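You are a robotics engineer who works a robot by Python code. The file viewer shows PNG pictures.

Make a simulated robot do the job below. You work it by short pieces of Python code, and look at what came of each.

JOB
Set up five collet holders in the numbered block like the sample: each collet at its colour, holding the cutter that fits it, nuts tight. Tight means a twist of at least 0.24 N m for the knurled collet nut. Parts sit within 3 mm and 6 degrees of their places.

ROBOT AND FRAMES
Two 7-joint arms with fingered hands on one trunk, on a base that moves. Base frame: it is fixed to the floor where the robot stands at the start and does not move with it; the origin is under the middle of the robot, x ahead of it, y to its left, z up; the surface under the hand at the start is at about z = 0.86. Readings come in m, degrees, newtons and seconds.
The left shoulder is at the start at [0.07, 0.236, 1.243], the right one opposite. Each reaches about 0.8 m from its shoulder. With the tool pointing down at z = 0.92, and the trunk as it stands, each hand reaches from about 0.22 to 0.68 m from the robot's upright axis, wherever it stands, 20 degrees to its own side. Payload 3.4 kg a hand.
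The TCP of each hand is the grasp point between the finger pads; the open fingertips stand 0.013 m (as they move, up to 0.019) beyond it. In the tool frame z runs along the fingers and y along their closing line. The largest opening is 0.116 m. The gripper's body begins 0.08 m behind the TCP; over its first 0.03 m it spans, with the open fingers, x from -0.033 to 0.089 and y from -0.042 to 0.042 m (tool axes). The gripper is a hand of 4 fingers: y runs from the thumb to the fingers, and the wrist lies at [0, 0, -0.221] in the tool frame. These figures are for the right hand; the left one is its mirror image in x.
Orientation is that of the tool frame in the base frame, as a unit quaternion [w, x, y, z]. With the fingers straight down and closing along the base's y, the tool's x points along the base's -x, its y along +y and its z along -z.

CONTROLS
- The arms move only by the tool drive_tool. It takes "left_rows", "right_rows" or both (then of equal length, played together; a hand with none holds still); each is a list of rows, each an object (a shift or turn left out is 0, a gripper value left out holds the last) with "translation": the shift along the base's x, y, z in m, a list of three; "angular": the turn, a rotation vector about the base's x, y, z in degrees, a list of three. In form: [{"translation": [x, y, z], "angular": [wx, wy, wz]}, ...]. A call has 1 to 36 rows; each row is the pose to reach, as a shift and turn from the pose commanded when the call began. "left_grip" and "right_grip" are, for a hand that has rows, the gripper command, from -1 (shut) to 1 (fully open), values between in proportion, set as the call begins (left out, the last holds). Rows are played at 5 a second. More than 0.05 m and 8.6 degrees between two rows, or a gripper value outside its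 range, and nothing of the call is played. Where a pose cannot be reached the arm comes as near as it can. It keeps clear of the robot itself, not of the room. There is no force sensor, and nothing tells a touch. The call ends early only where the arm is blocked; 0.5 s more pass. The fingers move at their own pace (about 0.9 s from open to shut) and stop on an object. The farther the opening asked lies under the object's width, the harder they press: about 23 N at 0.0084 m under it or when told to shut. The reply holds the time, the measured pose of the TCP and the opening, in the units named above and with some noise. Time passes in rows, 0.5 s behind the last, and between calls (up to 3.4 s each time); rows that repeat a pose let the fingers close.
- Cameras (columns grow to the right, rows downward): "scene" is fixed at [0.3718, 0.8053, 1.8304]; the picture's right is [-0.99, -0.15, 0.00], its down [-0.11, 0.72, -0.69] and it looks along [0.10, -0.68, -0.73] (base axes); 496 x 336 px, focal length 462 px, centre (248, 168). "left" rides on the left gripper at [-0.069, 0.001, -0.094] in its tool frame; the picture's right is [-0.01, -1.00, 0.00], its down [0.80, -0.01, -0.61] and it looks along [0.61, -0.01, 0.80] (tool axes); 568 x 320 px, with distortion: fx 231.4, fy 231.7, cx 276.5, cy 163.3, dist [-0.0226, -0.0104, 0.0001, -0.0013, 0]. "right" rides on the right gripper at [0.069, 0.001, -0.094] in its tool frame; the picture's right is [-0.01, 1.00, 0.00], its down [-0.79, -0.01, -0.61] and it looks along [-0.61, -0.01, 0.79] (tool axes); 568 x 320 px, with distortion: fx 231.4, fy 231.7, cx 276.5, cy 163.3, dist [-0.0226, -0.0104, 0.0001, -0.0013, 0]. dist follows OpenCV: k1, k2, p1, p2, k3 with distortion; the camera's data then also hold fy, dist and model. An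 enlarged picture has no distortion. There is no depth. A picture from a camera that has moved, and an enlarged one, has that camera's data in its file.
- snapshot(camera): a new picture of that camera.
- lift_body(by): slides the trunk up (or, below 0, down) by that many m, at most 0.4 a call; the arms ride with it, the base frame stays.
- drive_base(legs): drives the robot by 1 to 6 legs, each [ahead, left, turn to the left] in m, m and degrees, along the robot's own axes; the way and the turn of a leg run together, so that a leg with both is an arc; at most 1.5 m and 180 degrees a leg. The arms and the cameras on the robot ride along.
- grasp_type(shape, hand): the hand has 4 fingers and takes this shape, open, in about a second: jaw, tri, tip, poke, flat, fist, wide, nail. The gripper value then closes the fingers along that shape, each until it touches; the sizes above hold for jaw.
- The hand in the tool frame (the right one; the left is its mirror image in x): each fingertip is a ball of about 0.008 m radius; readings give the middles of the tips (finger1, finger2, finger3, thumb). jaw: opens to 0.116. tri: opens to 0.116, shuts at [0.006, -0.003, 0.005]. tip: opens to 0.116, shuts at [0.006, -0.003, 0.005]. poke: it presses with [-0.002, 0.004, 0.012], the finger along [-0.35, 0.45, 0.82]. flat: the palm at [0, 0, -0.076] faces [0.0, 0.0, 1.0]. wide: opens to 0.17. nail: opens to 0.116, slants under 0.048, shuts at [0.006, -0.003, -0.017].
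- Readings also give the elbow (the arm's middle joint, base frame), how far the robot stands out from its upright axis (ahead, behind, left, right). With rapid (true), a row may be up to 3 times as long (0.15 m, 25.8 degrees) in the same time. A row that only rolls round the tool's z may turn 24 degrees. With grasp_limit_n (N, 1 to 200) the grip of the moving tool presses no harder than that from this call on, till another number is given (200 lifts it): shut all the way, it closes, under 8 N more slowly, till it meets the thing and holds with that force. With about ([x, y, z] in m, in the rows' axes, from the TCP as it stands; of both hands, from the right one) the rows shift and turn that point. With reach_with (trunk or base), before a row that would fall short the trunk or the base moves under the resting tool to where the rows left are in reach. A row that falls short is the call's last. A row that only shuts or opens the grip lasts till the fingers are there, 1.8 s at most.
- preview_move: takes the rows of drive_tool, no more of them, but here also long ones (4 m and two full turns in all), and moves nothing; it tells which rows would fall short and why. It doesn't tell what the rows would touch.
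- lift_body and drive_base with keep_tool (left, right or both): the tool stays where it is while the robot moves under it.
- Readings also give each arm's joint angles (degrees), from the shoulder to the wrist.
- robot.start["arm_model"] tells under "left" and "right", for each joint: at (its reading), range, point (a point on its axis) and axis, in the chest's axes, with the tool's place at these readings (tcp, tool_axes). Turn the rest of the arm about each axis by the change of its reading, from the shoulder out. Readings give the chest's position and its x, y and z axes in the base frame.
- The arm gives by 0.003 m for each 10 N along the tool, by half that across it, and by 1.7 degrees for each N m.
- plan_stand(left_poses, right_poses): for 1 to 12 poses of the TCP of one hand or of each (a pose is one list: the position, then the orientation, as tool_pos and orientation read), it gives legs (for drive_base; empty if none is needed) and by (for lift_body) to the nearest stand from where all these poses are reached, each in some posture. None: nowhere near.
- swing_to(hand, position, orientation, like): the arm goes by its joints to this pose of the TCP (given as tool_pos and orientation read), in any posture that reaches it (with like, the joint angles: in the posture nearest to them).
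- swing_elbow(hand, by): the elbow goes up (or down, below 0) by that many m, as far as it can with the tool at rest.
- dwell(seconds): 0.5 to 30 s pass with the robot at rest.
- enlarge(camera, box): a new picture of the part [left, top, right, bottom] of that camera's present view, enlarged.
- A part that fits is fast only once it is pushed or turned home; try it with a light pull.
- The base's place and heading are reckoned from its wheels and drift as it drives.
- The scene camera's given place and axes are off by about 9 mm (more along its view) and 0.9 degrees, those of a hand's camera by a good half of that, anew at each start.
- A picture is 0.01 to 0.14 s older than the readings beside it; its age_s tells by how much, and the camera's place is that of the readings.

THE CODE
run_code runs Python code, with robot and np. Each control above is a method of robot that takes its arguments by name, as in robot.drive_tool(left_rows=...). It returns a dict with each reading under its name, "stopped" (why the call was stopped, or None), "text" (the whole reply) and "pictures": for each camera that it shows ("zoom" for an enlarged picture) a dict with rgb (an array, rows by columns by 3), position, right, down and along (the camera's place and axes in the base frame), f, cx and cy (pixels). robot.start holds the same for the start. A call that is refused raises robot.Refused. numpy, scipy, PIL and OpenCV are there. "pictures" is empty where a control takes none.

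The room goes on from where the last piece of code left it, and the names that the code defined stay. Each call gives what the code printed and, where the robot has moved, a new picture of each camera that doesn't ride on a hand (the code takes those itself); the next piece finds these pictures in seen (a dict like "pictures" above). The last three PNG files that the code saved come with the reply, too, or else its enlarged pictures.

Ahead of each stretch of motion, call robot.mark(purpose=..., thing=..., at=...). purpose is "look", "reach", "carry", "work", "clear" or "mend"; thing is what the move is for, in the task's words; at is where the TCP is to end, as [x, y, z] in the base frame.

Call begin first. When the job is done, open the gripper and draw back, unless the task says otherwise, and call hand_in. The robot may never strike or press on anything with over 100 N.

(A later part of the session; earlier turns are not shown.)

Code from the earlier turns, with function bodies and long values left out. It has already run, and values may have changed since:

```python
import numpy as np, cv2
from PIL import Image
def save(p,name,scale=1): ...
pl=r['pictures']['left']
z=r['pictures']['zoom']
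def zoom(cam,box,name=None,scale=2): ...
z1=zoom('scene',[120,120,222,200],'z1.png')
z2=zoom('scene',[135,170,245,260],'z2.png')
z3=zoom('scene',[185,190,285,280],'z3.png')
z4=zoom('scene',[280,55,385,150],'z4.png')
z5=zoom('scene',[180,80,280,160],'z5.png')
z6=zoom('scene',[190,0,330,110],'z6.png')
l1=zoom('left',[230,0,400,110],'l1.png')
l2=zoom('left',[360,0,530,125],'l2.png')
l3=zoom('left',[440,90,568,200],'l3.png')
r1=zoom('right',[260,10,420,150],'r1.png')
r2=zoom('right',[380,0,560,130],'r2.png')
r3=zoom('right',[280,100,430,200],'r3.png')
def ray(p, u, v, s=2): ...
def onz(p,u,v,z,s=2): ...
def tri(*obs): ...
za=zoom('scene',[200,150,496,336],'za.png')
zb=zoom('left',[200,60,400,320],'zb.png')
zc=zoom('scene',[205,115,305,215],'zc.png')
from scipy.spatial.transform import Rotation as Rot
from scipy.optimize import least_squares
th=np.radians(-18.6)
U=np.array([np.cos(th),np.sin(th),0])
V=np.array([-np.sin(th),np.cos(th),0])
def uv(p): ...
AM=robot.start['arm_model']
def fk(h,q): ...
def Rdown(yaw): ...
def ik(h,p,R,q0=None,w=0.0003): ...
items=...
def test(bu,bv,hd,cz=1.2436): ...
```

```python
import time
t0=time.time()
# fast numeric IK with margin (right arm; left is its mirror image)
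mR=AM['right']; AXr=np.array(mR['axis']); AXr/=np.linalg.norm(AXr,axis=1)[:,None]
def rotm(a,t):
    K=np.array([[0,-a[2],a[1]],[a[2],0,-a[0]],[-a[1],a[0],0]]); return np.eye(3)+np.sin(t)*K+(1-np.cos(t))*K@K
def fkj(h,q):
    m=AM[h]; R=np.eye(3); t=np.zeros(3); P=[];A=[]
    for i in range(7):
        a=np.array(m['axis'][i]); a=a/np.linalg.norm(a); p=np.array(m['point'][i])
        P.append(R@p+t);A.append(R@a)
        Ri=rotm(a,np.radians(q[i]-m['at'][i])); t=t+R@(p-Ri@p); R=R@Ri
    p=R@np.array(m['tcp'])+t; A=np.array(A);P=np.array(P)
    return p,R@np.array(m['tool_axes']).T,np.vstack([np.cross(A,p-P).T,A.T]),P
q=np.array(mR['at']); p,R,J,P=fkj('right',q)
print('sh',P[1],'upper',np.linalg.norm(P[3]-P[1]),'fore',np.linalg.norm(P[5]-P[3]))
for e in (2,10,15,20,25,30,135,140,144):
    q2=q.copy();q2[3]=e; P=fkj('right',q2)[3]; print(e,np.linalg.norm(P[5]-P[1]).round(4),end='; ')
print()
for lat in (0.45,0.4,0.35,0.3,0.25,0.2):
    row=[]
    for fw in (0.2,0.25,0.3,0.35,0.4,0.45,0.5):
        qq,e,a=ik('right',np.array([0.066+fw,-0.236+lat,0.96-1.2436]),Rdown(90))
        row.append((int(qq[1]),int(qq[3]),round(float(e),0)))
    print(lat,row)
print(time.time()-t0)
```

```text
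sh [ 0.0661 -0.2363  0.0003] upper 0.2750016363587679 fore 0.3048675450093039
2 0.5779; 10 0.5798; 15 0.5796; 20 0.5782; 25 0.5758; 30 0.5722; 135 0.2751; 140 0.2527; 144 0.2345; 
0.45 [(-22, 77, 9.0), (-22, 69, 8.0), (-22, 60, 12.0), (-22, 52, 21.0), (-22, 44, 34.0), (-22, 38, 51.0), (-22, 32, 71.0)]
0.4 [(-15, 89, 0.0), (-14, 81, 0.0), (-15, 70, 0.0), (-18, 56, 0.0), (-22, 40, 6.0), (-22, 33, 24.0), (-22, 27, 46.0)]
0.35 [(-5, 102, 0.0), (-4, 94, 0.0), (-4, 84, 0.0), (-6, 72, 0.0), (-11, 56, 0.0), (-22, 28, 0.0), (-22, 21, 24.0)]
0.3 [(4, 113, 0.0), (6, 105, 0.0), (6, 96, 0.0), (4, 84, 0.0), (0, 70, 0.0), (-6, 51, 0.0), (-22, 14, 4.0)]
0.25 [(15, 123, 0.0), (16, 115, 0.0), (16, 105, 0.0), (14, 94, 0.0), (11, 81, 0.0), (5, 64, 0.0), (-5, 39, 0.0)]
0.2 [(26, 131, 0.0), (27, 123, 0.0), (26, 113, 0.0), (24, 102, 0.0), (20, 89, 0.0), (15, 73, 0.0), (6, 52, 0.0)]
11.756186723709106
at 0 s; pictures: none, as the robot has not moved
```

```python
def margin(h,p,b,zs):
    bu,bv,hd,cz=b; c,s=np.cos(np.radians(hd)),np.sin(np.radians(hd))
    x=c*(p[0]-bu)+s*(p[1]-bv); y=-s*(p[0]-bu)+c*(p[1]-bv)
    fw=x-0.066; lat=(y+0.236) if h=='right' else (0.236-y)
    m=1
    for z in zs:
        dz=z+0.221-cz; d=np.sqrt(fw*fw+lat*lat+dz*dz)
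        m=min(m,0.578-d,d-0.237)
        if d<0.579:
            off=np.degrees(np.arccos(np.clip((0.275**2+d*d-0.305**2)/(2*.275*d),-1,1)))
            j2=off-np.degrees(np.arctan2(lat,fw))+6
            m=min(m,(j2+23)*0.003)
    return m
holes=[(.4456,.363-.0633*i) for i in range(5)]
Hs=[(.612,.363-.0633*i) for i in range(5)]
cols=[items[k] for k in ('red','yel','gr','bl','wh')]
nuts=[items[k] for k in ('nA','nB','nC','nD','nE')]
def score(b,verbose=False):
    mh={h:[margin(h,p,b,(0.94,1.04)) for p in holes] for h in ('left','right')}
    out=[]
    for i in range(5):
        for nm,p,zs in (('H',Hs[i],(0.93,1.0)),('col',cols[i],(0.89,0.99))):
            o=[min(mh[h][i],margin(h,p,b,zs)) for h in ('left','right')]; out.append(max(o))
            if verbose: print(nm,i,np.round(o,3))
    for p in nuts:
        o=[margin(h,p,b,(0.88,0.98)) for h in ('left','right')]; out.append(max(o))
        if verbose: print('nut',p,np.round(o,3))
    if verbose: print(mh)
    return min(out)
res=[]
for cz in (1.2436,1.30,1.35):
  for hd in range(-20,41,5):
    best=max(((score((bu,bv,hd,cz)),bu,bv) for bu in np.arange(0.0,0.2,0.015) for bv in np.arange(-0.05,0.3,0.02)))
    print(cz,hd,np.round(best,3))
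```

```text
1.2436 -20 [-0.017  0.15   0.27 ]
1.2436 -15 [-0.017  0.15   0.29 ]
1.2436 -10 [-0.012  0.135  0.29 ]
1.2436 -5 [-0.01   0.105  0.29 ]
1.2436 0 [-0.006  0.09   0.29 ]
1.2436 5 [-0.015  0.06   0.27 ]
1.2436 10 [-0.014  0.045  0.25 ]
1.2436 15 [-0.016  0.12   0.21 ]
1.2436 20 [-0.016  0.06   0.17 ]
1.2436 25 [-0.017  0.075  0.17 ]
1.2436 30 [-0.024  0.06   0.15 ]
1.2436 35 [-0.029  0.     0.27 ]
1.2436 40 [-0.02  0.    0.25]
1.3 -20 [-0.016  0.165  0.27 ]
1.3 -15 [-0.015  0.18   0.29 ]
1.3 -10 [-0.008  0.15   0.29 ]
1.3 -5 [-0.011  0.135  0.29 ]
1.3 0 [-0.012  0.105  0.27 ]
1.3 5 [-0.019  0.075  0.25 ]
1.3 10 [-0.02  0.06  0.23]
1.3 15 [-0.021  0.045  0.23 ]
1.3 20 [-0.021  0.015  0.25 ]
1.3 25 [-0.02  0.    0.21]
1.3 30 [-0.025  0.     0.19 ]
1.3 35 [-0.036  0.015  0.27 ]
1.3 40 [-0.035  0.     0.25 ]
1.35 -20 [-0.031  0.18   0.25 ]
1.35 -15 [-0.021  0.18   0.29 ]
1.35 -10 [-0.011  0.165  0.27 ]
1.35 -5 [-0.015  0.15   0.27 ]
1.35 0 [-0.013  0.12   0.27 ]
1.35 5 [-0.01   0.105  0.25 ]
1.35 10 [-0.015  0.09   0.25 ]
1.35 15 [-0.013  0.06   0.25 ]
1.35 20 [-0.011  0.045  0.23 ]
1.35 25 [-0.011  0.03   0.21 ]
1.35 30 [-0.011  0.015  0.19 ]
1.35 35 [-0.013  0.     0.19 ]
1.35 40 [-0.019  0.     0.15 ]
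at 0 s; pictures: none, as the robot has not moved
```

```python
CZ=(1.22,1.30,1.40)
def score2(b,verbose=False):
    out=[]
    mh={(h,cz):[margin(h,p,b+(cz,),(0.94,1.04)) for p in holes] for h in ('left','right') for cz in CZ}
    for i in range(5):
        for nm,p,zs in (('H',Hs[i],(0.93,1.0)),('col',cols[i],(0.89,0.99))):
            o=[[min(mh[h,cz][i],margin(h,p,b+(cz,),zs)) for cz in CZ] for h in ('left','right')]; out.append(np.max(o))
            if verbose: print(nm,i,np.round(o,3).tolist())
    for p in nuts:
        o=[[margin(h,p,b+(cz,),(0.88,0.98)) for cz in CZ] for h in ('left','right')]; out.append(np.max(o))
        if verbose: print('nut',p,np.round(o,3).tolist())
    if verbose:
        for k in mh: print(k,np.round(mh[k],3))
    return min(out)
for hd in range(-10,31,5):
    best=max(((score2((bu,bv,hd)),bu,bv) for bu in np.arange(0.06,0.17,0.015) for bv in np.arange(0.05,0.26,0.02)))
    print(hd,np.round(best,3))
print(score2((0.13,0.17,5),True))
```

```text
-10 [0.011 0.165 0.25 ]
-5 [0.019 0.15  0.25 ]
0 [0.024 0.12  0.25 ]
5 [0.025 0.105 0.25 ]
10 [0.021 0.075 0.25 ]
15 [0.025 0.06  0.25 ]
20 [0.017 0.06  0.23 ]
25 [0.01 0.06 0.21]
30 [0.002 0.06  0.19 ]
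H 0 [[0.041, 0.04, 0.071], [-0.027, -0.02, -0.052]]
col 0 [[-0.178, -0.194, -0.224], [0.024, 0.014, -0.012]]
H 1 [[0.058, 0.058, 0.063], [0.039, 0.023, -0.011]]
col 1 [[-0.048, -0.067, -0.103], [0.033, 0.011, -0.029]]
H 2 [[0.087, 0.085, 0.046], [0.079, 0.062, 0.025]]
col 2 [[-0.288, -0.302, -0.329], [0.104, 0.095, 0.051]]
H 3 [[0.076, 0.059, 0.022], [0.092, 0.092, 0.056]]
col 3 [[-0.08, -0.098, -0.132], [-0.039, -0.02, 0.036]]
H 4 [[0.04, 0.026, -0.008], [0.051, 0.051, 0.08]]
col 4 [[-0.065, -0.085, -0.085], [-0.108, -0.081, -0.009]]
nut (0.359, 0.335, 0.88) [[-0.037, -0.015, 0.044], [0.024, 0.009, -0.021]]
nut (0.343, 0.102, 0.88) [[0.049, 0.035, 0.006], [-0.031, -0.009, 0.049]]
nut (0.555, 0.011, 0.88) [[-0.025, -0.02, -0.049], [0.109, 0.123, 0.121]]
nut (0.705, 0.058, 0.88) [[-0.07, -0.089, -0.125], [0.062, 0.037, -0.007]]
nut (0.435, -0.3, 0.88) [[-0.188, -0.205, -0.236], [0.089, 0.103, 0.136]]
('left', 1.22) [0.041 0.058 0.087 0.112 0.072]
('left', 1.3) [0.04  0.058 0.087 0.103 0.064]
('left', 1.4) [0.071 0.087 0.114 0.082 0.042]
('right', 1.22) [0.024 0.064 0.104 0.092 0.051]
('right', 1.3) [0.014 0.055 0.095 0.092 0.051]
('right', 1.4) [-0.012  0.033  0.073  0.112  0.08 ]
-0.008535855654720703
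at 0 s; pictures: none, as the robot has not moved
```

```python
for a in ((190,12),(80,160),(200,195)): print('foot',onz(pl,*a,0.0))
def score3(b,verbose=False):
    out=[];h='right'
    mh={cz:[margin(h,p,b+(cz,),(0.94,1.04)) for p in holes] for cz in CZ}
    for i in range(5):
        for nm,p,zs in (('H',Hs[i],(0.93,1.0)),('col',cols[i],(0.89,0.99))):
            o=[min(mh[cz][i],margin(h,p,b+(cz,),zs)) for cz in CZ]; out.append(np.max(o))
            if verbose: print(nm,i,np.round(o,3).tolist())
    for p in nuts:
        o=[margin(h,p,b+(cz,),(0.88,0.98)) for cz in CZ]; out.append(np.max(o))
        if verbose: print('nut',p,np.round(o,3).tolist())
    if verbose:
        for k in mh: print(k,np.round(mh[k],3))
    return min(out)
CZ=(1.2436,1.32,1.42)
for hd in (5,10,14,18.6):
    best=max(((score3((bu,bv,hd)),bu,bv) for bu in np.arange(0.03,0.12,0.01) for bv in np.arange(0.15,0.33,0.02)))
    print(hd,np.round(best,3))
print(score3((0.06,0.25,14),True))
zl=zoom('scene',[190,250,320,336],'zl.png')
zm=zoom('scene',[90,210,220,336],'zm.png')
```

```text
foot [0.4664 1.0226 0.    ]
foot [0.1307 1.4923 0.    ]
foot [0.0247 1.1867 0.    ]
5 [0.033 0.11  0.27 ]
10 [0.031 0.1   0.25 ]
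14 [0.033 0.08  0.23 ]
18.6 [0.032 0.06  0.23 ]
H 0 [0.03, 0.012, -0.026]
col 0 [0.112, 0.101, 0.077]
H 1 [0.065, 0.046, 0.006]
col 1 [0.018, -0.005, -0.048]
H 2 [0.094, 0.074, 0.032]
col 2 [0.026, 0.003, -0.04]
H 3 [0.061, 0.066, 0.052]
col 3 [0.061, 0.066, 0.1]
H 4 [0.038, 0.044, 0.065]
col 4 [-0.035, -0.009, 0.052]
nut (0.359, 0.335, 0.88) [0.111, 0.096, 0.065]
nut (0.343, 0.102, 0.88) [-0.057, -0.026, 0.043]
nut (0.555, 0.011, 0.88) [0.14, 0.144, 0.086]
nut (0.705, 0.058, 0.88) [0.035, 0.01, -0.036]
nut (0.435, -0.3, 0.88) [0.133, 0.103, 0.049]
1.2436 [0.112 0.136 0.095 0.061 0.038]
1.32 [0.101 0.14  0.099 0.066 0.044]
1.42 [0.077 0.117 0.13  0.1   0.08 ]
0.017693446908751076
at 0 s; pictures: zl.png, zm.png
```

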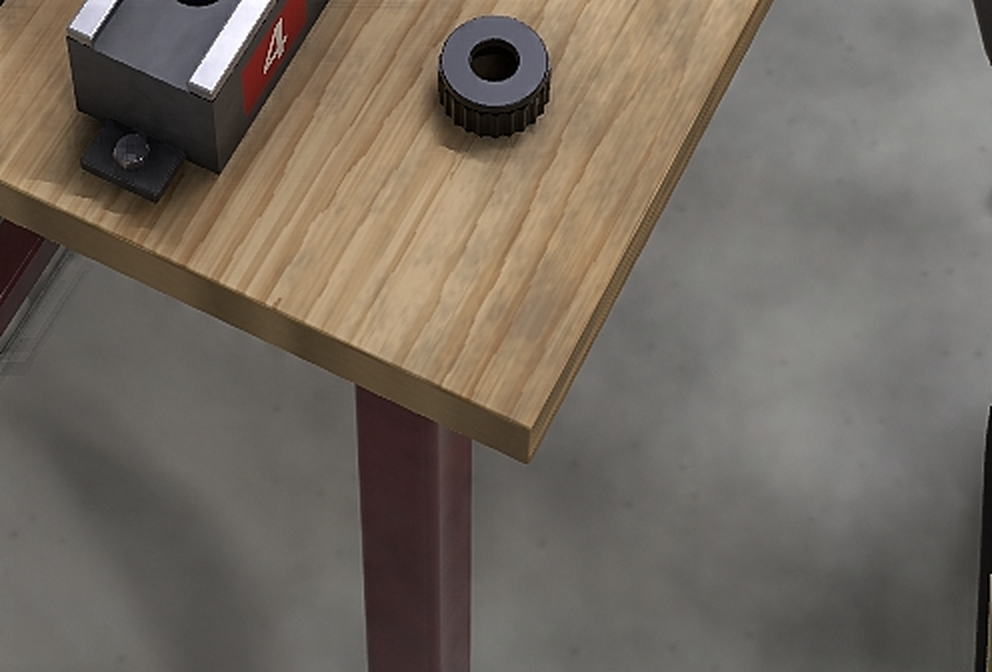

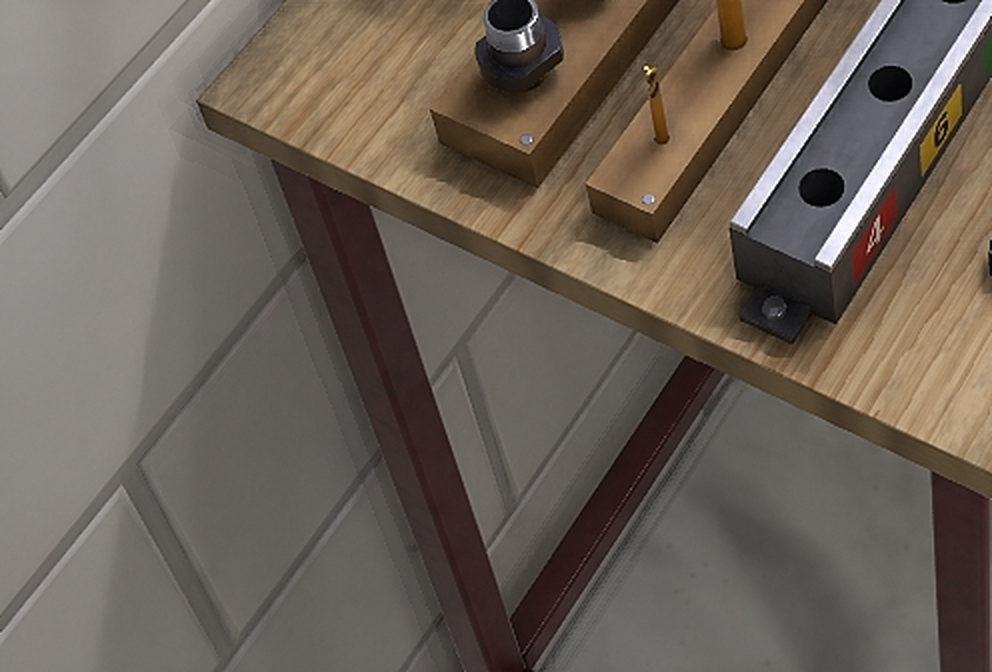

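```python
robot.mark(purpose='reach',thing='collet holders in the rack',at=[0.668,0.012,1.204])
r=robot.drive_base(legs=[[0.125,0.198,0]])
print(r['text'])
print({k:(type(v),v) for k,v in r.items() if k in('right_orientation','right_tool_pos','right_fingertips')})
last=r
r=robot.snapshot(camera='right'); pr1=r['pictures']['right']; save(pr1,'r.png',2)
print(r.keys())
```

```text
t: 2.5
left_tool_pos: [0.5796, 0.3789, 1.1602]
left_orientation: [0.0, 0.0, 1.0, -0.001]
left_grip_width: 0.1159
left_shape: jaw
left_fingertips: [[-0.0192, 0.0656, 0.0045], [0.0193, 0.0661, 0.0053], [0.0185, -0.0659, 0.0051], [-0.0192, -0.0661, 0.0048]]
left_joint angles: [103.2, 47.4, -81.5, 102.6, -76.9, 105.5, -32.2]
left_elbow: [0.3988, 0.6121, 1.2946]
right_tool_pos: [0.6644, 0.0043, 1.2008]
right_orientation: [-0.001, 0.001, 1.0, 0.0]
right_grip_width: 0.1162
right_shape: jaw
right_fingertips: [[0.0189, 0.0661, 0.0053], [-0.019, 0.0659, 0.0048], [-0.0185, -0.0651, 0.0053], [0.0193, -0.0659, 0.0052]]
right_joint angles: [108.1, 32.6, -84.6, 72.3, -79.6, 108.8, 132.2]
right_elbow: [0.4319, -0.1705, 1.3223]
trunk travel left (down, up): [-0.75, 0.19]
robot x, y, heading: [0.1266, 0.1914, -0.0]
stands out: [0.587, 0.263, 0.485, 0.428]
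chest position: [0.1315, 0.192, 1.2435]
chest axes: [[1.0, -0.0009, -0.0026], [0.0009, 1.0, 0.0004], [0.0026, -0.0004, 1.0]]
{'right_tool_pos': (<class 'list'>, [0.6644, 0.0043, 1.2008]), 'right_orientation': (<class 'list'>, [-0.001, 0.001, 1.0, 0.0]), 'right_fingertips': (<class 'list'>, [[0.0189, 0.0661, 0.0053], [-0.019, 0.0659, 0.0048], [-0.0185, -0.0651, 0.0053], [0.0193, -0.0659, 0.0052]])}
dict_keys(['stopped', 'text', 'taken', 'pictures'])
at 3 s; pictures: scene, r.png
```

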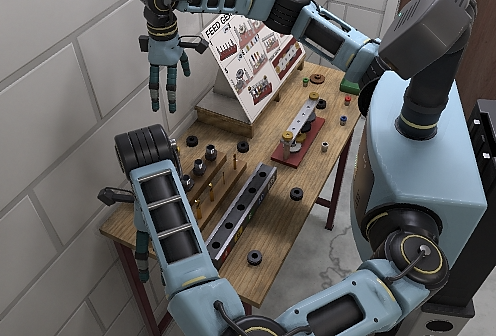

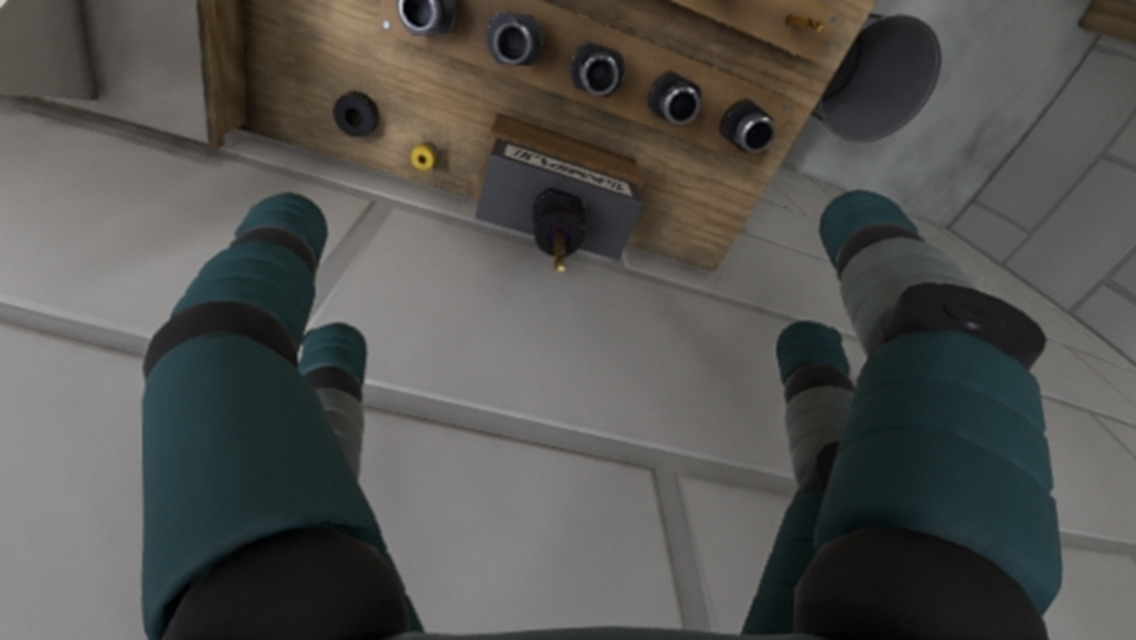

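```python
for i in range(3):
    r=robot.snapshot(camera='right'); p=r['pictures']['right']; print(p['position'],p['right'],p['down'],p['along'],p['age_s'],r['taken'])
print(pr1['position'],pr1['along'])
a1=zoom('right',[185,0,290,60],'a1.png')
a2=zoom('right',[275,10,400,85],'a2.png')
a3=zoom('right',[225,55,345,145],'a3.png')
print(a1['position'],a1['f'],a1['right'],a1['down'],a1['along'])
```

```text
[0.5949 0.0034 1.2956] [0.0105 0.9999 0.0022] [ 0.7953 -0.0097  0.606 ] [ 0.6061 -0.0046 -0.7954] 0.044 
[0.5949 0.0034 1.2956] [0.0105 0.9999 0.0022] [ 0.7953 -0.0097  0.606 ] [ 0.6061 -0.0046 -0.7954] 0.044 
[0.5949 0.0034 1.2956] [0.0105 0.9999 0.0022] [ 0.7953 -0.0097  0.606 ] [ 0.6061 -0.0046 -0.7954] 0.044 
[0.5949 0.0034 1.2956] [ 0.6061 -0.0046 -0.7954]
[0.5949 0.0034 1.2956] 1180.4 [0.0105 0.9999 0.0022] [ 0.7953 -0.0097  0.606 ] [ 0.6061 -0.0046 -0.7954]
at 3 s; pictures: a1.png, a2.png, a3.png
```

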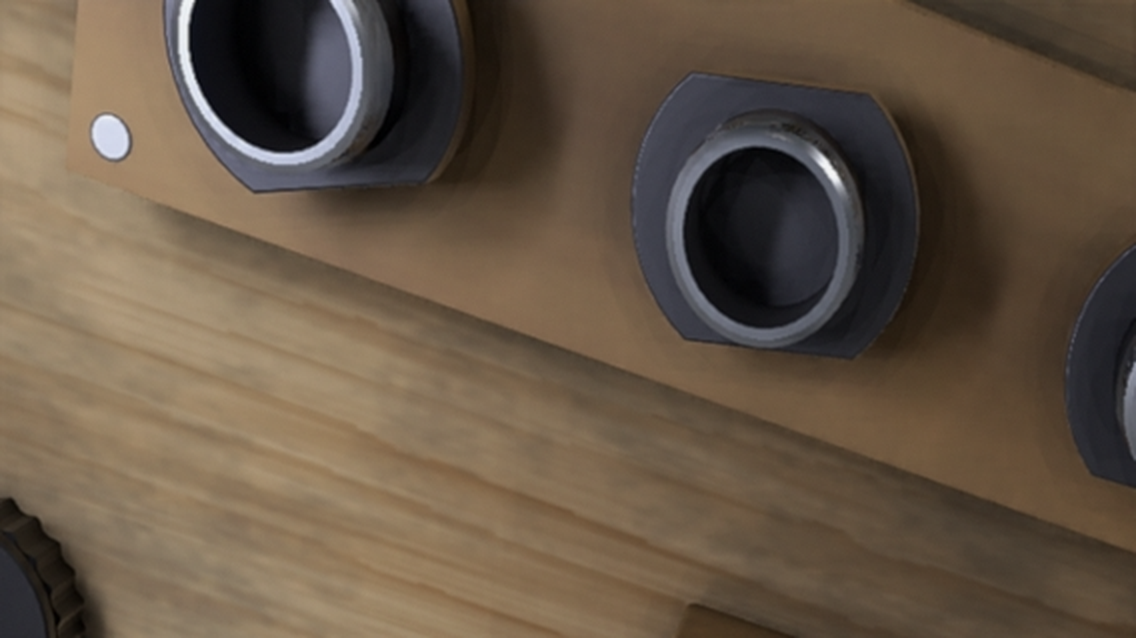

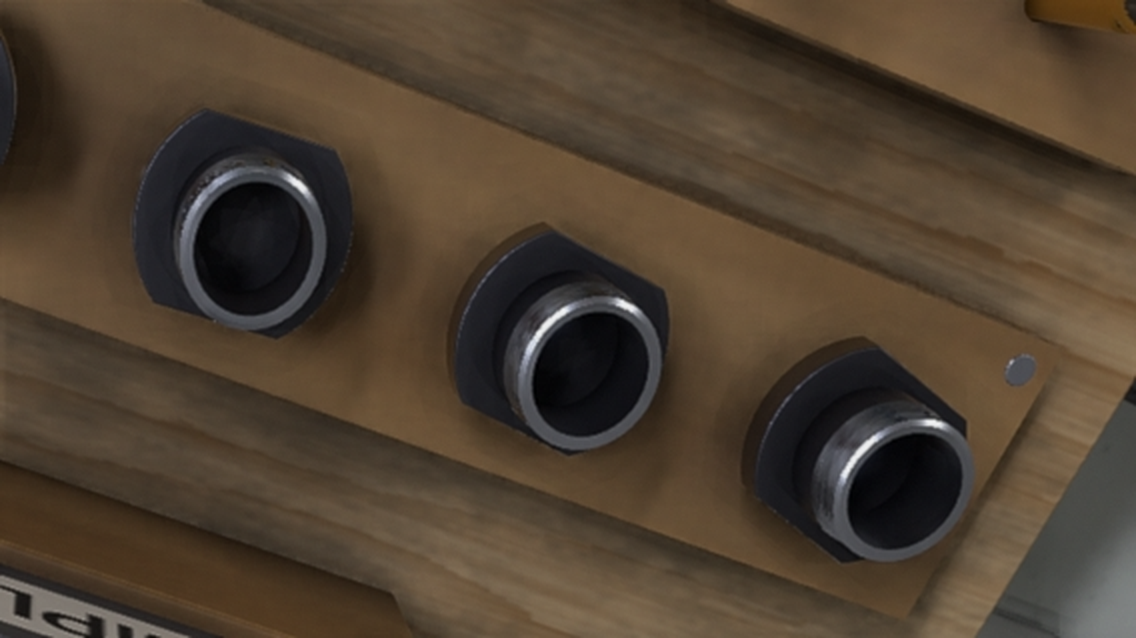

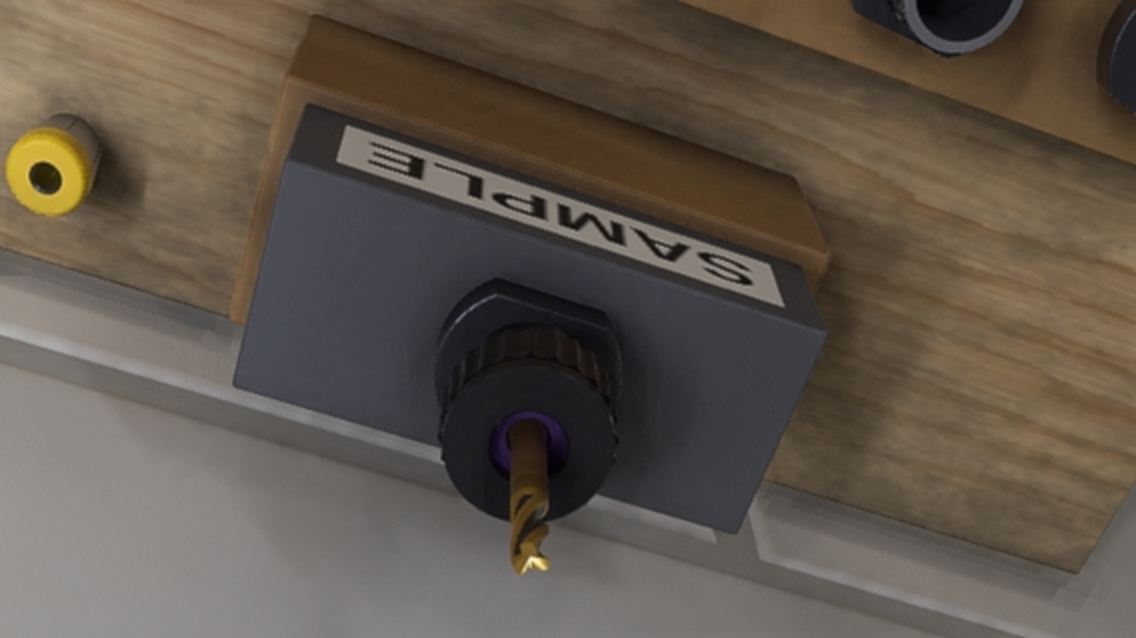

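```python
def q2R(q): return Rot.from_quat([q[1],q[2],q[3],q[0]]).as_matrix()
def R2q(R): q=Rot.from_matrix(R).as_quat(); return [q[3],q[0],q[1],q[2]]
robot.mark(purpose='reach',thing='collet holder',at=[0.61,-0.087,0.935])
r=robot.grasp_type(shape='tri',hand='right'); last=r
print(r['text'])
r=robot.snapshot(camera='right'); p=r['pictures']['right']; save(p,'r.png',2); print(p['position'],p['along'],p['right'])
zs=zoom('scene',[110,0,230,130],'zs.png')
```

```text
t: 3.4
left_tool_pos: [0.581, 0.3795, 1.159]
left_orientation: [0.0, 0.0, 1.0, -0.001]
left_grip_width: 0.1159
left_shape: jaw
left_fingertips: [[-0.0192, 0.0656, 0.0045], [0.0193, 0.0661, 0.0053], [0.0185, -0.0659, 0.0051], [-0.0192, -0.0661, 0.0048]]
left_joint angles: [103.2, 47.3, -81.5, 102.6, -76.9, 105.5, -32.2]
left_elbow: [0.3988, 0.6121, 1.2946]
right_tool_pos: [0.6656, 0.0038, 1.2019]
right_orientation: [-0.001, 0.001, 1.0, 0.0]
right_grip_width: 0.1162
right_shape: tri
right_fingertips: [[0.0189, 0.0661, 0.0053], [-0.019, 0.0659, 0.0048], [-0.0185, -0.0651, 0.0053], [0.0193, -0.0659, 0.0052]]
right_joint angles: [108.1, 32.5, -84.6, 72.3, -79.6, 108.8, 132.2]
right_elbow: [0.4293, -0.1641, 1.3241]
trunk travel left (down, up): [-0.75, 0.19]
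robot x, y, heading: [0.1266, 0.1914, -0.0]
stands out: [0.588, 0.263, 0.486, 0.427]
chest position: [0.1326, 0.1922, 1.2434]
chest axes: [[1.0, -0.0009, -0.0032], [0.0009, 1.0, -0.0002], [0.0032, 0.0002, 1.0]]
[0.595  0.0041 1.2952] [ 0.6064 -0.0055 -0.7951] [0.0094 1.     0.0002]
at 3 s; pictures: scene, r.png, zs.png
```

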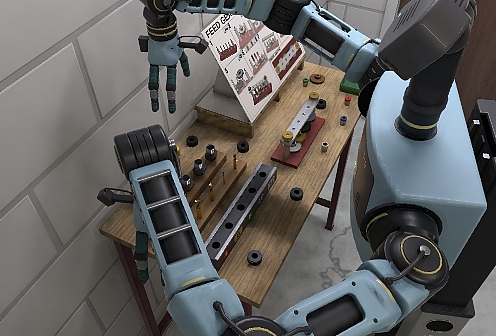

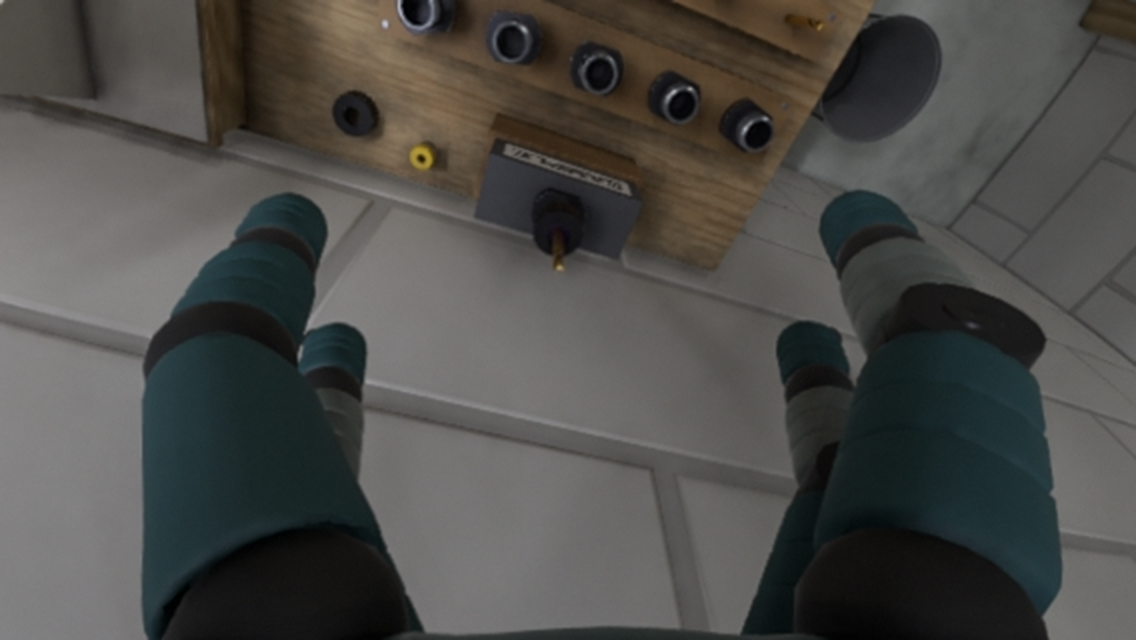

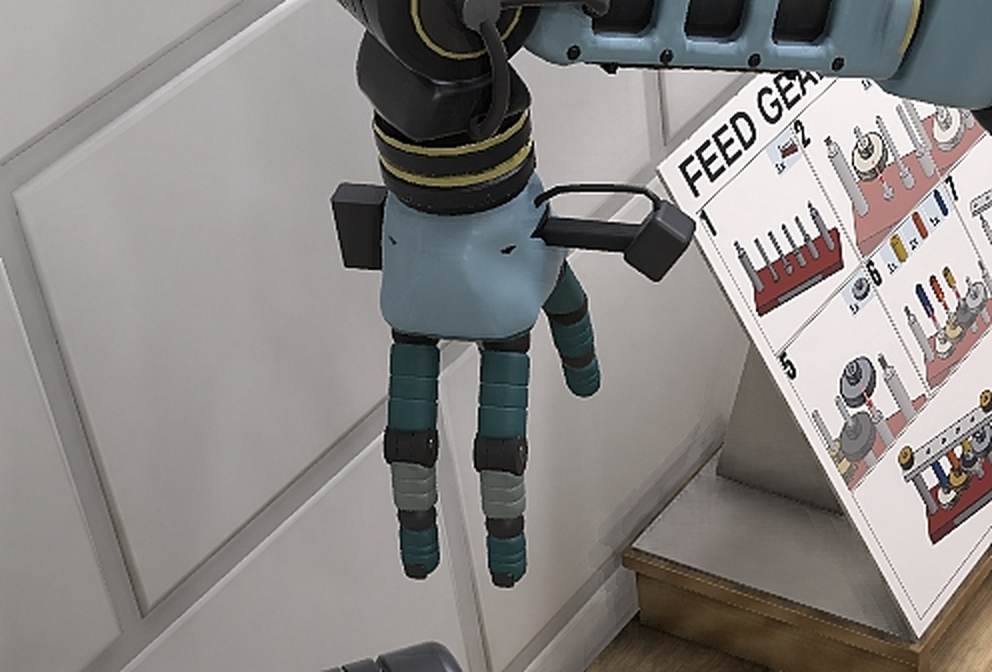

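```python
CAL={'right':np.zeros(6),'left':np.zeros(6),'scene':np.zeros(6)}  # rotvec(cam frame), shift(cam frame)
def campose(p,cal=None):
    R=np.array([p['right'],p['down'],p['along']],float).T
    u,_,vt=np.linalg.svd(R); R=u@vt; o=np.array(p['position'],float)
    if 'fix' in p: o,R=p['fix']
    c=CAL[p.get('cam','right')] if cal is None else cal
    return o+R@c[3:], R@Rot.from_rotvec(c[:3]).as_matrix()
def proj(p,X,cal=None):
    o,R=campose(p,cal); Y=(np.asarray(X,float)-o)@R
    x=Y[...,0]/Y[...,2]; y=Y[...,1]/Y[...,2]
    if p.get('dist') is not None:
        k1,k2,p1,p2,k3=p['dist']; r2=x*x+y*y; s=1+k1*r2+k2*r2*r2
        x,y=x*s+2*p1*x*y+p2*(r2+2*x*x), y*s+p1*(r2+2*y*y)+2*p2*x*y
    return np.stack([p['f']*x+p['cx'],p.get('fy',p['f'])*y+p['cy']],-1)
def ray(p,u,v,s=2):
    u=(u+0.5)/s-0.5; v=(v+0.5)/s-0.5
    if p.get('dist') is not None:
        K=np.array([[p['f'],0,p['cx']],[0,p['fy'],p['cy']],[0,0,1]])
        x,y=cv2.undistortPoints(np.array([[[u,v]]],float),K,np.array(p['dist']))[0,0]
    else: x=(u-p['cx'])/p['f']; y=(v-p['cy'])/p['f']
    o,R=campose(p); d=R@[x,y,1]; return o,d/np.linalg.norm(d)
def zoom(cam,box,name=None,scale=2):
    r=robot.enlarge(camera=cam,box=[int(round(b)) for b in box]); z=dict(r['pictures']['zoom']); z['cam']=cam
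    if name: save(z,name,scale)
    return z
def snap(cam,name=None):
    z=dict(robot.snapshot(camera=cam)['pictures'][cam]); z['cam']=cam
    if name: save(z,name,2)
    return z
def aim(cam,X,mag=6,name=None,base=None):
    b=base or snap(cam); H,W=b['rgb'].shape[:2]; c=proj(b,X); w=W/mag/2; h=H/mag/2
    c=np.clip(c,[w,h],[W-w,H-h]); return zoom(cam,[c[0]-w,c[1]-h,c[0]+w,c[1]+h],name)
def topview(p,c,half=0.03,n=300):
    # picture: up = +x, left = +y
    g=np.linspace(half,-half,n); X=np.stack([c[0]+g[:,None]+0*g[None],c[1]+g[None]+0*g[:,None],np.full((n,n),c[2])],-1)
    m=proj(p,X).astype(np.float32); return cv2.remap(p['rgb'],m[...,0],m[...,1],cv2.INTER_CUBIC)
for pp in (z,z1,z2,z3,z4,z5,z6,za,zc,zl,zm): pp['cam']='scene'
for pp in (pl,l1,l2,l3,zb): pp['cam']='left'
def yawof(p,a,b,z):
    d=onz(p,*b,z)-onz(p,*a,z); return np.degrees(np.arctan2(d[1],d[0]))-90, np.linalg.norm(d)
zf=0.918
print('H5',yawof(a1,(255,191),(428,182),zf))
print('H4',yawof(a1,(690,72),(868,93),zf),yawof(a1,(685,340),(853,358),zf))
print('H3',yawof(a2,(203,110),(335,152),zf),yawof(a2,(154,303),(277,338),zf))
print('H2',yawof(a2,(551,230),(664,291),zf),yawof(a2,(462,404),(570,455),zf))
print('H1',yawof(a2,(878,346),(966,420),zf),yawof(a2,(756,496),(843,562),zf))
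print('flats',np.linalg.norm(onz(a1,690,72,zf)-onz(a1,685,340,zf)),'dia',np.linalg.norm(onz(a1,690,72,zf)-onz(a1,853,358,zf)))
for n,a in dict(H5=(a1,270,62),H4=(a1,761,237),H3=(a2,253,247),H2=(a2,591,373),H1=(a2,904,490)).items(): print(n,onz(*a,0.938))
print(tri((a1,761,237),(r1,714,448)),tri((a2,253,247),(r3,878,120)),tri((a3,45,178),(r3,303,264)))
```

```text
H5 (np.float64(1.8890830671932832), np.float64(0.023553463889073777))
H4 (np.float64(-6.205663677911289), np.float64(0.02352452857732212)) (np.float64(-6.008256699324434), np.float64(0.023523754531978868))
H3 (np.float64(-15.627376788670688), np.float64(0.024023638550291382)) (np.float64(-14.903013508138145), np.float64(0.02341806543070259))
H2 (np.float64(-24.504390455197708), np.float64(0.0240241193659977)) (np.float64(-23.154755324686548), np.float64(0.023447781872214846))
H1 (np.float64(-33.14878073781599), np.float64(0.02358773237917376)) (np.float64(-32.535496313031416), np.float64(0.02338973549754774))
flats 0.031042716374808803 dia 0.038939908534315
H5 [ 0.6103 -0.0835  0.938 ]
H4 [ 0.6295 -0.0235  0.938 ]
H3 [0.6494 0.0364 0.938 ]
H2 [0.6696 0.0966 0.938 ]
H1 [0.6899 0.1566 0.938 ]
(array([ 0.6297, -0.0237,  0.9277]), [1.0, 1.0]) (array([0.6519, 0.0376, 0.9229]), [0.3, 0.3]) (array([ 0.7221, -0.112 ,  0.8842]), [0.3, 0.3])
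at 3 s; pictures: none, as the robot has not moved
```

```python
from scipy.spatial.transform import Slerp
CMD={'right':[np.array([0.6650,0.0041,1.2014]),Rdown(0)],'left':[np.array([0.5803,0.3792,1.1596]),Rdown(0)]}
LOG=[]
def yaw_of(R): return np.degrees(np.arctan2(-R[1,0],-R[0,0]))
def plan(h,wps,step=0.04,astep=7.5,n=None,rnd=0.02,ease=True):
    """wps: list of (p,R or None). polyline with rounded corners, eased timing"""
    p0,R0=CMD[h]; P=[p0];Rs=[R0]
    for p,R in wps: P.append(np.array(p,float)); Rs.append(Rs[-1] if R is None else R)
    P=np.array(P); rot=Rot.from_matrix(np.array(Rs))
    L=[max(np.linalg.norm(P[i+1]-P[i])/step,np.degrees((rot[i+1]*rot[i].inv()).magnitude())/astep,1e-3) for i in range(len(P)-1)]
    S=np.r_[0,np.cumsum(L)]; sl=Slerp(S,rot); T=S[-1]
    def pos(s):
        p=np.array([np.interp(s,S,P[:,k]) for k in range(3)])
        for i in range(1,len(P)-1):
            v0=(P[i]-P[i-1])/L[i-1]; v1=(P[i+1]-P[i])/L[i]
            w=min(rnd/max(np.linalg.norm(v0),np.linalg.norm(v1),1e-6),L[i-1]/2,L[i]/2)
            if w>0 and abs(s-S[i])<w: p=p+(v1-v0)*(w-abs(s-S[i]))**2/(4*w)
        return p
    N=n or max(1,int(np.ceil(T+(1.5 if ease else 0))))
    if ease and N>2:
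        v=np.minimum(1,np.minimum((np.arange(N)+1)/2.0,(N-np.arange(N))/2.6))
    else: v=np.ones(N)
    s=np.minimum(np.cumsum(v)/v.sum()*T,T)
    return [(pos(x),sl(x).as_matrix()) for x in s]
def torows(h,poses):
    p0,R0=CMD[h]
    return [{'translation':[float(x) for x in p-p0],'angular':[float(x) for x in Rot.from_matrix(R@R0.T).as_rotvec(degrees=True)]} for p,R in poses]
def play(paths,grip=None,**kw):
    global last
    a={h+'_rows':torows(h,ps) for h,ps in paths.items()}
    for h,g in (grip or {}).items(): a[h+'_grip']=float(g)
    r=robot.drive_tool(**a,**kw); last=r
    for h,ps in paths.items(): CMD[h]=[ps[-1][0].copy(),ps[-1][1].copy()]
    if r['stopped']: print('STOPPED',r['stopped']); print(r['text'])
    rep(r,paths.keys()); return r
def rep(r,hs=('right',)):
    for h in hs:
        p=np.array(r[h+'_tool_pos']); R=q2R(r[h+'_orientation'])
        e=(p-CMD[h][0])*1000; ea=Rot.from_matrix(R@CMD[h][1].T).as_rotvec(degrees=True)
        LOG.append((r['t'],h,CMD[h][0].copy(),CMD[h][1].copy(),p,R,r[h+'_grip_width'],r[h+'_fingertips'],r[h+'_joint angles']))
        print(f"t={r['t']} {h} pos",p,'err mm',e.round(1),'deg',ea.round(2),'w',r[h+'_grip_width'],'q',r[h+'_joint angles'],'chest z',r['chest position'][2])
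        if h=='right': print('   tips',r[h+'_fingertips'])
def gv(w): return float(np.clip(2*w/0.116-1,-1,1))
def go(wps,w=None,h='right',limit=None,**kw):
    ex={} if limit is None else {'grasp_limit_n':limit}
    return play({h:plan(h,wps,**kw)},None if w is None else {h:gv(w)},**ex)
d=np.array([np.cos(np.radians(-85)),np.sin(np.radians(-85)),0]); t=np.radians(25); up=np.array([0,0,1.])
xL=d*np.cos(t)+up*np.sin(t); zL=d*np.sin(t)-up*np.cos(t); RL=np.array([xL,np.cross(zL,xL),zL]).T
pL=0.29*U+0.65*V+1.07*up+0.069*xL+0.094*zL
print(pL)
PLft=plan('left',[(pL,RL)]); PRt=plan('right',[([0.612,-0.084,1.02],Rdown(2))],n=len(PLft))
print(len(PLft))
print(robot.preview_move(left_rows=torows('left',PLft),right_rows=torows('right',PRt))['text'])
```

```text
[0.4911 0.4217 1.014 ]
15
every row is in reach
left fingertips at the last pose, as now bent (base frame): [[0.423, 0.431, 1.002], [0.426, 0.396, 1.018], [0.558, 0.408, 1.018], [0.555, 0.442, 1.002]]
right fingertips at the last pose, as now bent (base frame): [[0.59, -0.02, 1.016], [0.628, -0.018, 1.016], [0.632, -0.15, 1.016], [0.594, -0.152, 1.016]]
at 3 s; pictures: scene
```

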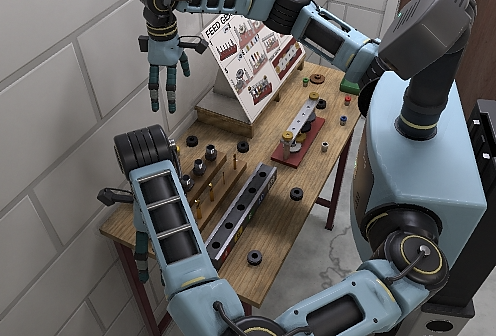

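```python
robot.mark(purpose='reach',thing='collet holder',at=[0.612,-0.084,1.02])
r=play({'left':PLft,'right':PRt},{'right':gv(0.05)})
pR2=snap('right','r.png'); pL2=snap('left','l.png')
zs=zoom('scene',[160,60,270,190],'zs.png')
```

```text
t=7.7 left pos [0.4898 0.422  1.0154] err mm [-1.3  0.3  1.4] deg [ 0.06  0.01 -0.1 ] w 0.1159 q [81.8, 87.8, -87.4, 130.5, -76.1, 67.8, 43.6] chest z 1.2451
t=7.7 right pos [ 0.6114 -0.0853  1.0211] err mm [-0.6 -1.3  1.1] deg [ 0.    0.   -0.05] w 0.0496 q [93.6, 59.3, -94.5, 100.8, -88.6, 88.2, 129.4] chest z 1.2451
   tips [[0.0185, 0.0316, 0.0046], [-0.0185, 0.033, 0.0048], [-0.0181, -0.0324, 0.0047], [0.0197, -0.0327, 0.0044]]
at 8 s; pictures: scene, r.png, l.png, zs.png
```

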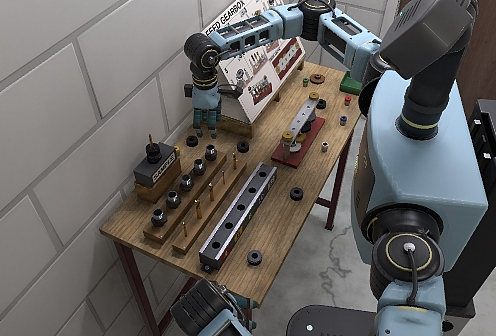

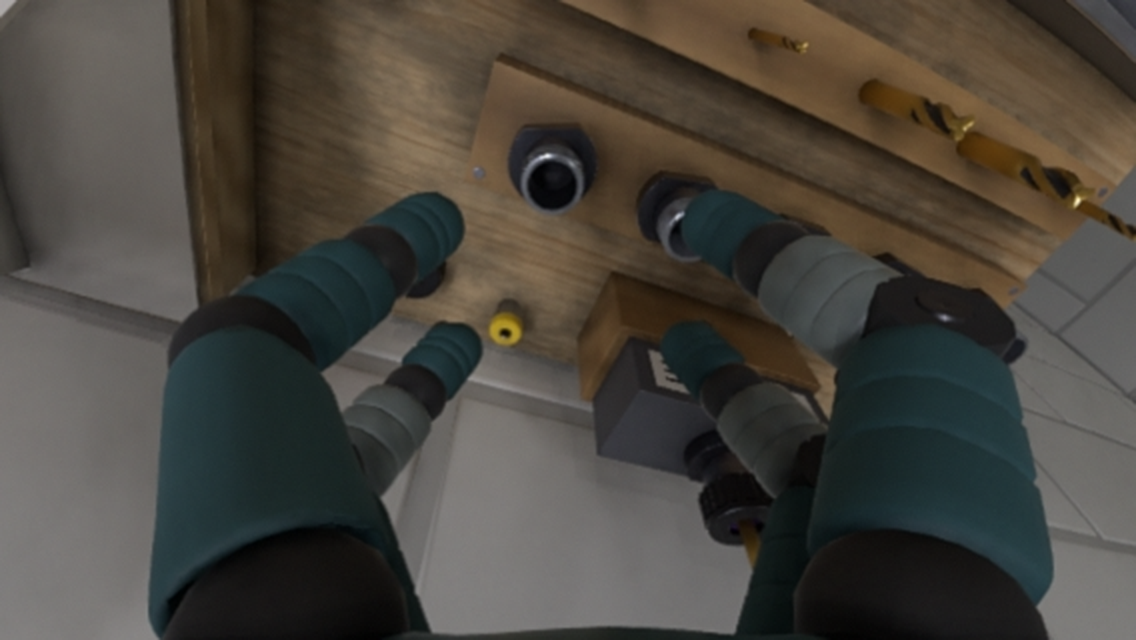

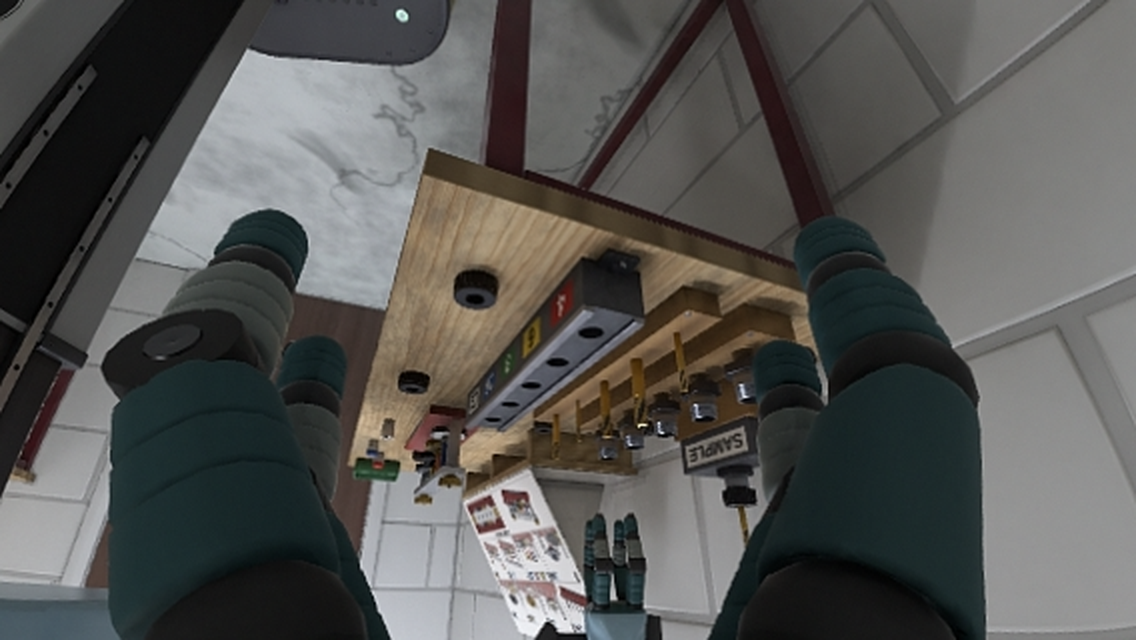

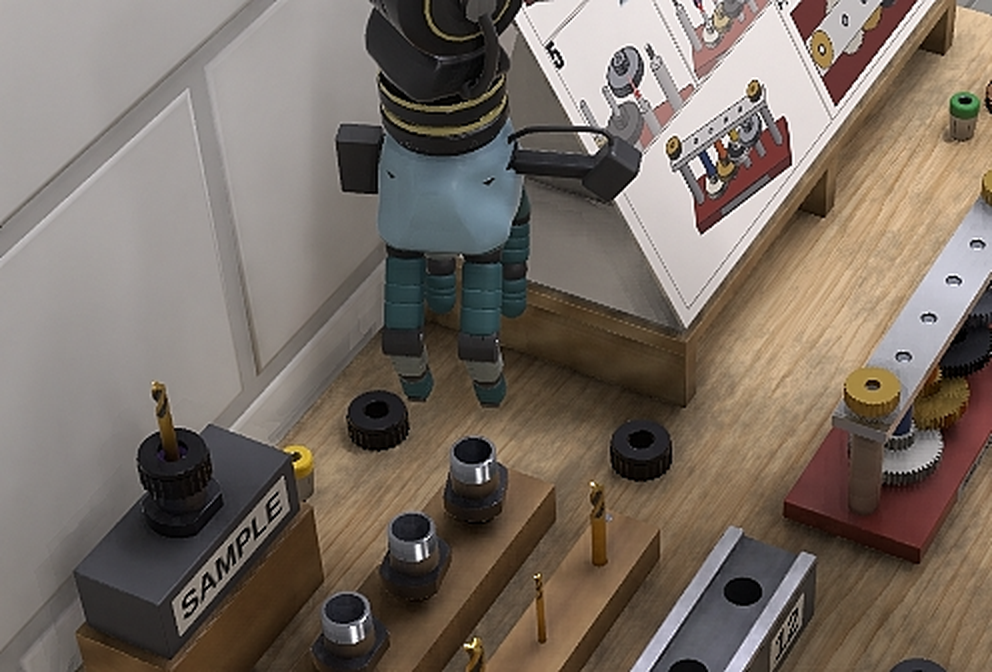

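```python
print(pR2['position'],pR2['right'],pR2['down'],pR2['along'])
o,R=campose(pR2); print('cam in cmd tool frame',CMD['right'][1].T@(o-CMD['right'][0])); print(CMD['right'][1].T@R)
o,R=campose(pr1); print('prev',Rdown(0).T@(o-np.array([0.6650,0.0041,1.2014])));print(Rdown(0).T@R)
o,R=campose(p); print('prev2',Rdown(0).T@(o-np.array([0.6650,0.0041,1.2014])));print(Rdown(0).T@R)
print(onz(pr1,423,157,0.89),onz(p,423,157,0.89))
g1=cv2.cvtColor(pr1['rgb'],cv2.COLOR_RGB2GRAY)[0:90,170:400].astype(np.float32); g2=cv2.cvtColor(p['rgb'],cv2.COLOR_RGB2GRAY)[0:90,170:400].astype(np.float32)
print(cv2.phaseCorrelate(g1,g2), proj(p,[0.65,0.036,0.9])-proj(pr1,[0.65,0.036,0.9]))
b1=aim('right',[0.612,-0.075,0.925],4,'b1.png',pR2)
b2=zoom('left',[225,130,335,230]);Image.fromarray(b2['rgb'][::-1,::-1]).resize((1136,640),Image.LANCZOS).save('b2.png')
b3=zoom('left',[285,175,385,240]);Image.fromarray(b3['rgb'][::-1,::-1]).resize((1136,640),Image.LANCZOS).save('b3.png')
```

```text
[ 0.541  -0.0884  1.1146] [-0.0262  0.9997 -0.0016] [0.795  0.0218 0.6062] [ 0.606   0.0146 -0.7952]
cam in cmd tool frame [ 0.0711 -0.0019 -0.0946]
[[-0.0087 -0.7953 -0.6062]
 [ 1.     -0.006  -0.0066]
 [ 0.0016 -0.6062  0.7953]]
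prev [ 0.0701 -0.0007 -0.0942]
[[-0.0105 -0.7953 -0.6061]
 [ 0.9999 -0.0097 -0.0046]
 [-0.0022 -0.6061  0.7954]]
prev2 [ 0.07    0.     -0.0938]
[[-0.0094 -0.7951 -0.6064]
 [ 1.     -0.0076 -0.0055]
 [-0.0002 -0.6064  0.7951]]
[ 0.7181 -0.1096  0.89  ] [ 0.7185 -0.1095  0.89  ]
((-0.443713859902104, -0.465760623630608), 1.0377063090712937) [ 0.047  -0.1248]
at 8 s; pictures: b1.png, b2.png, b3.png
```

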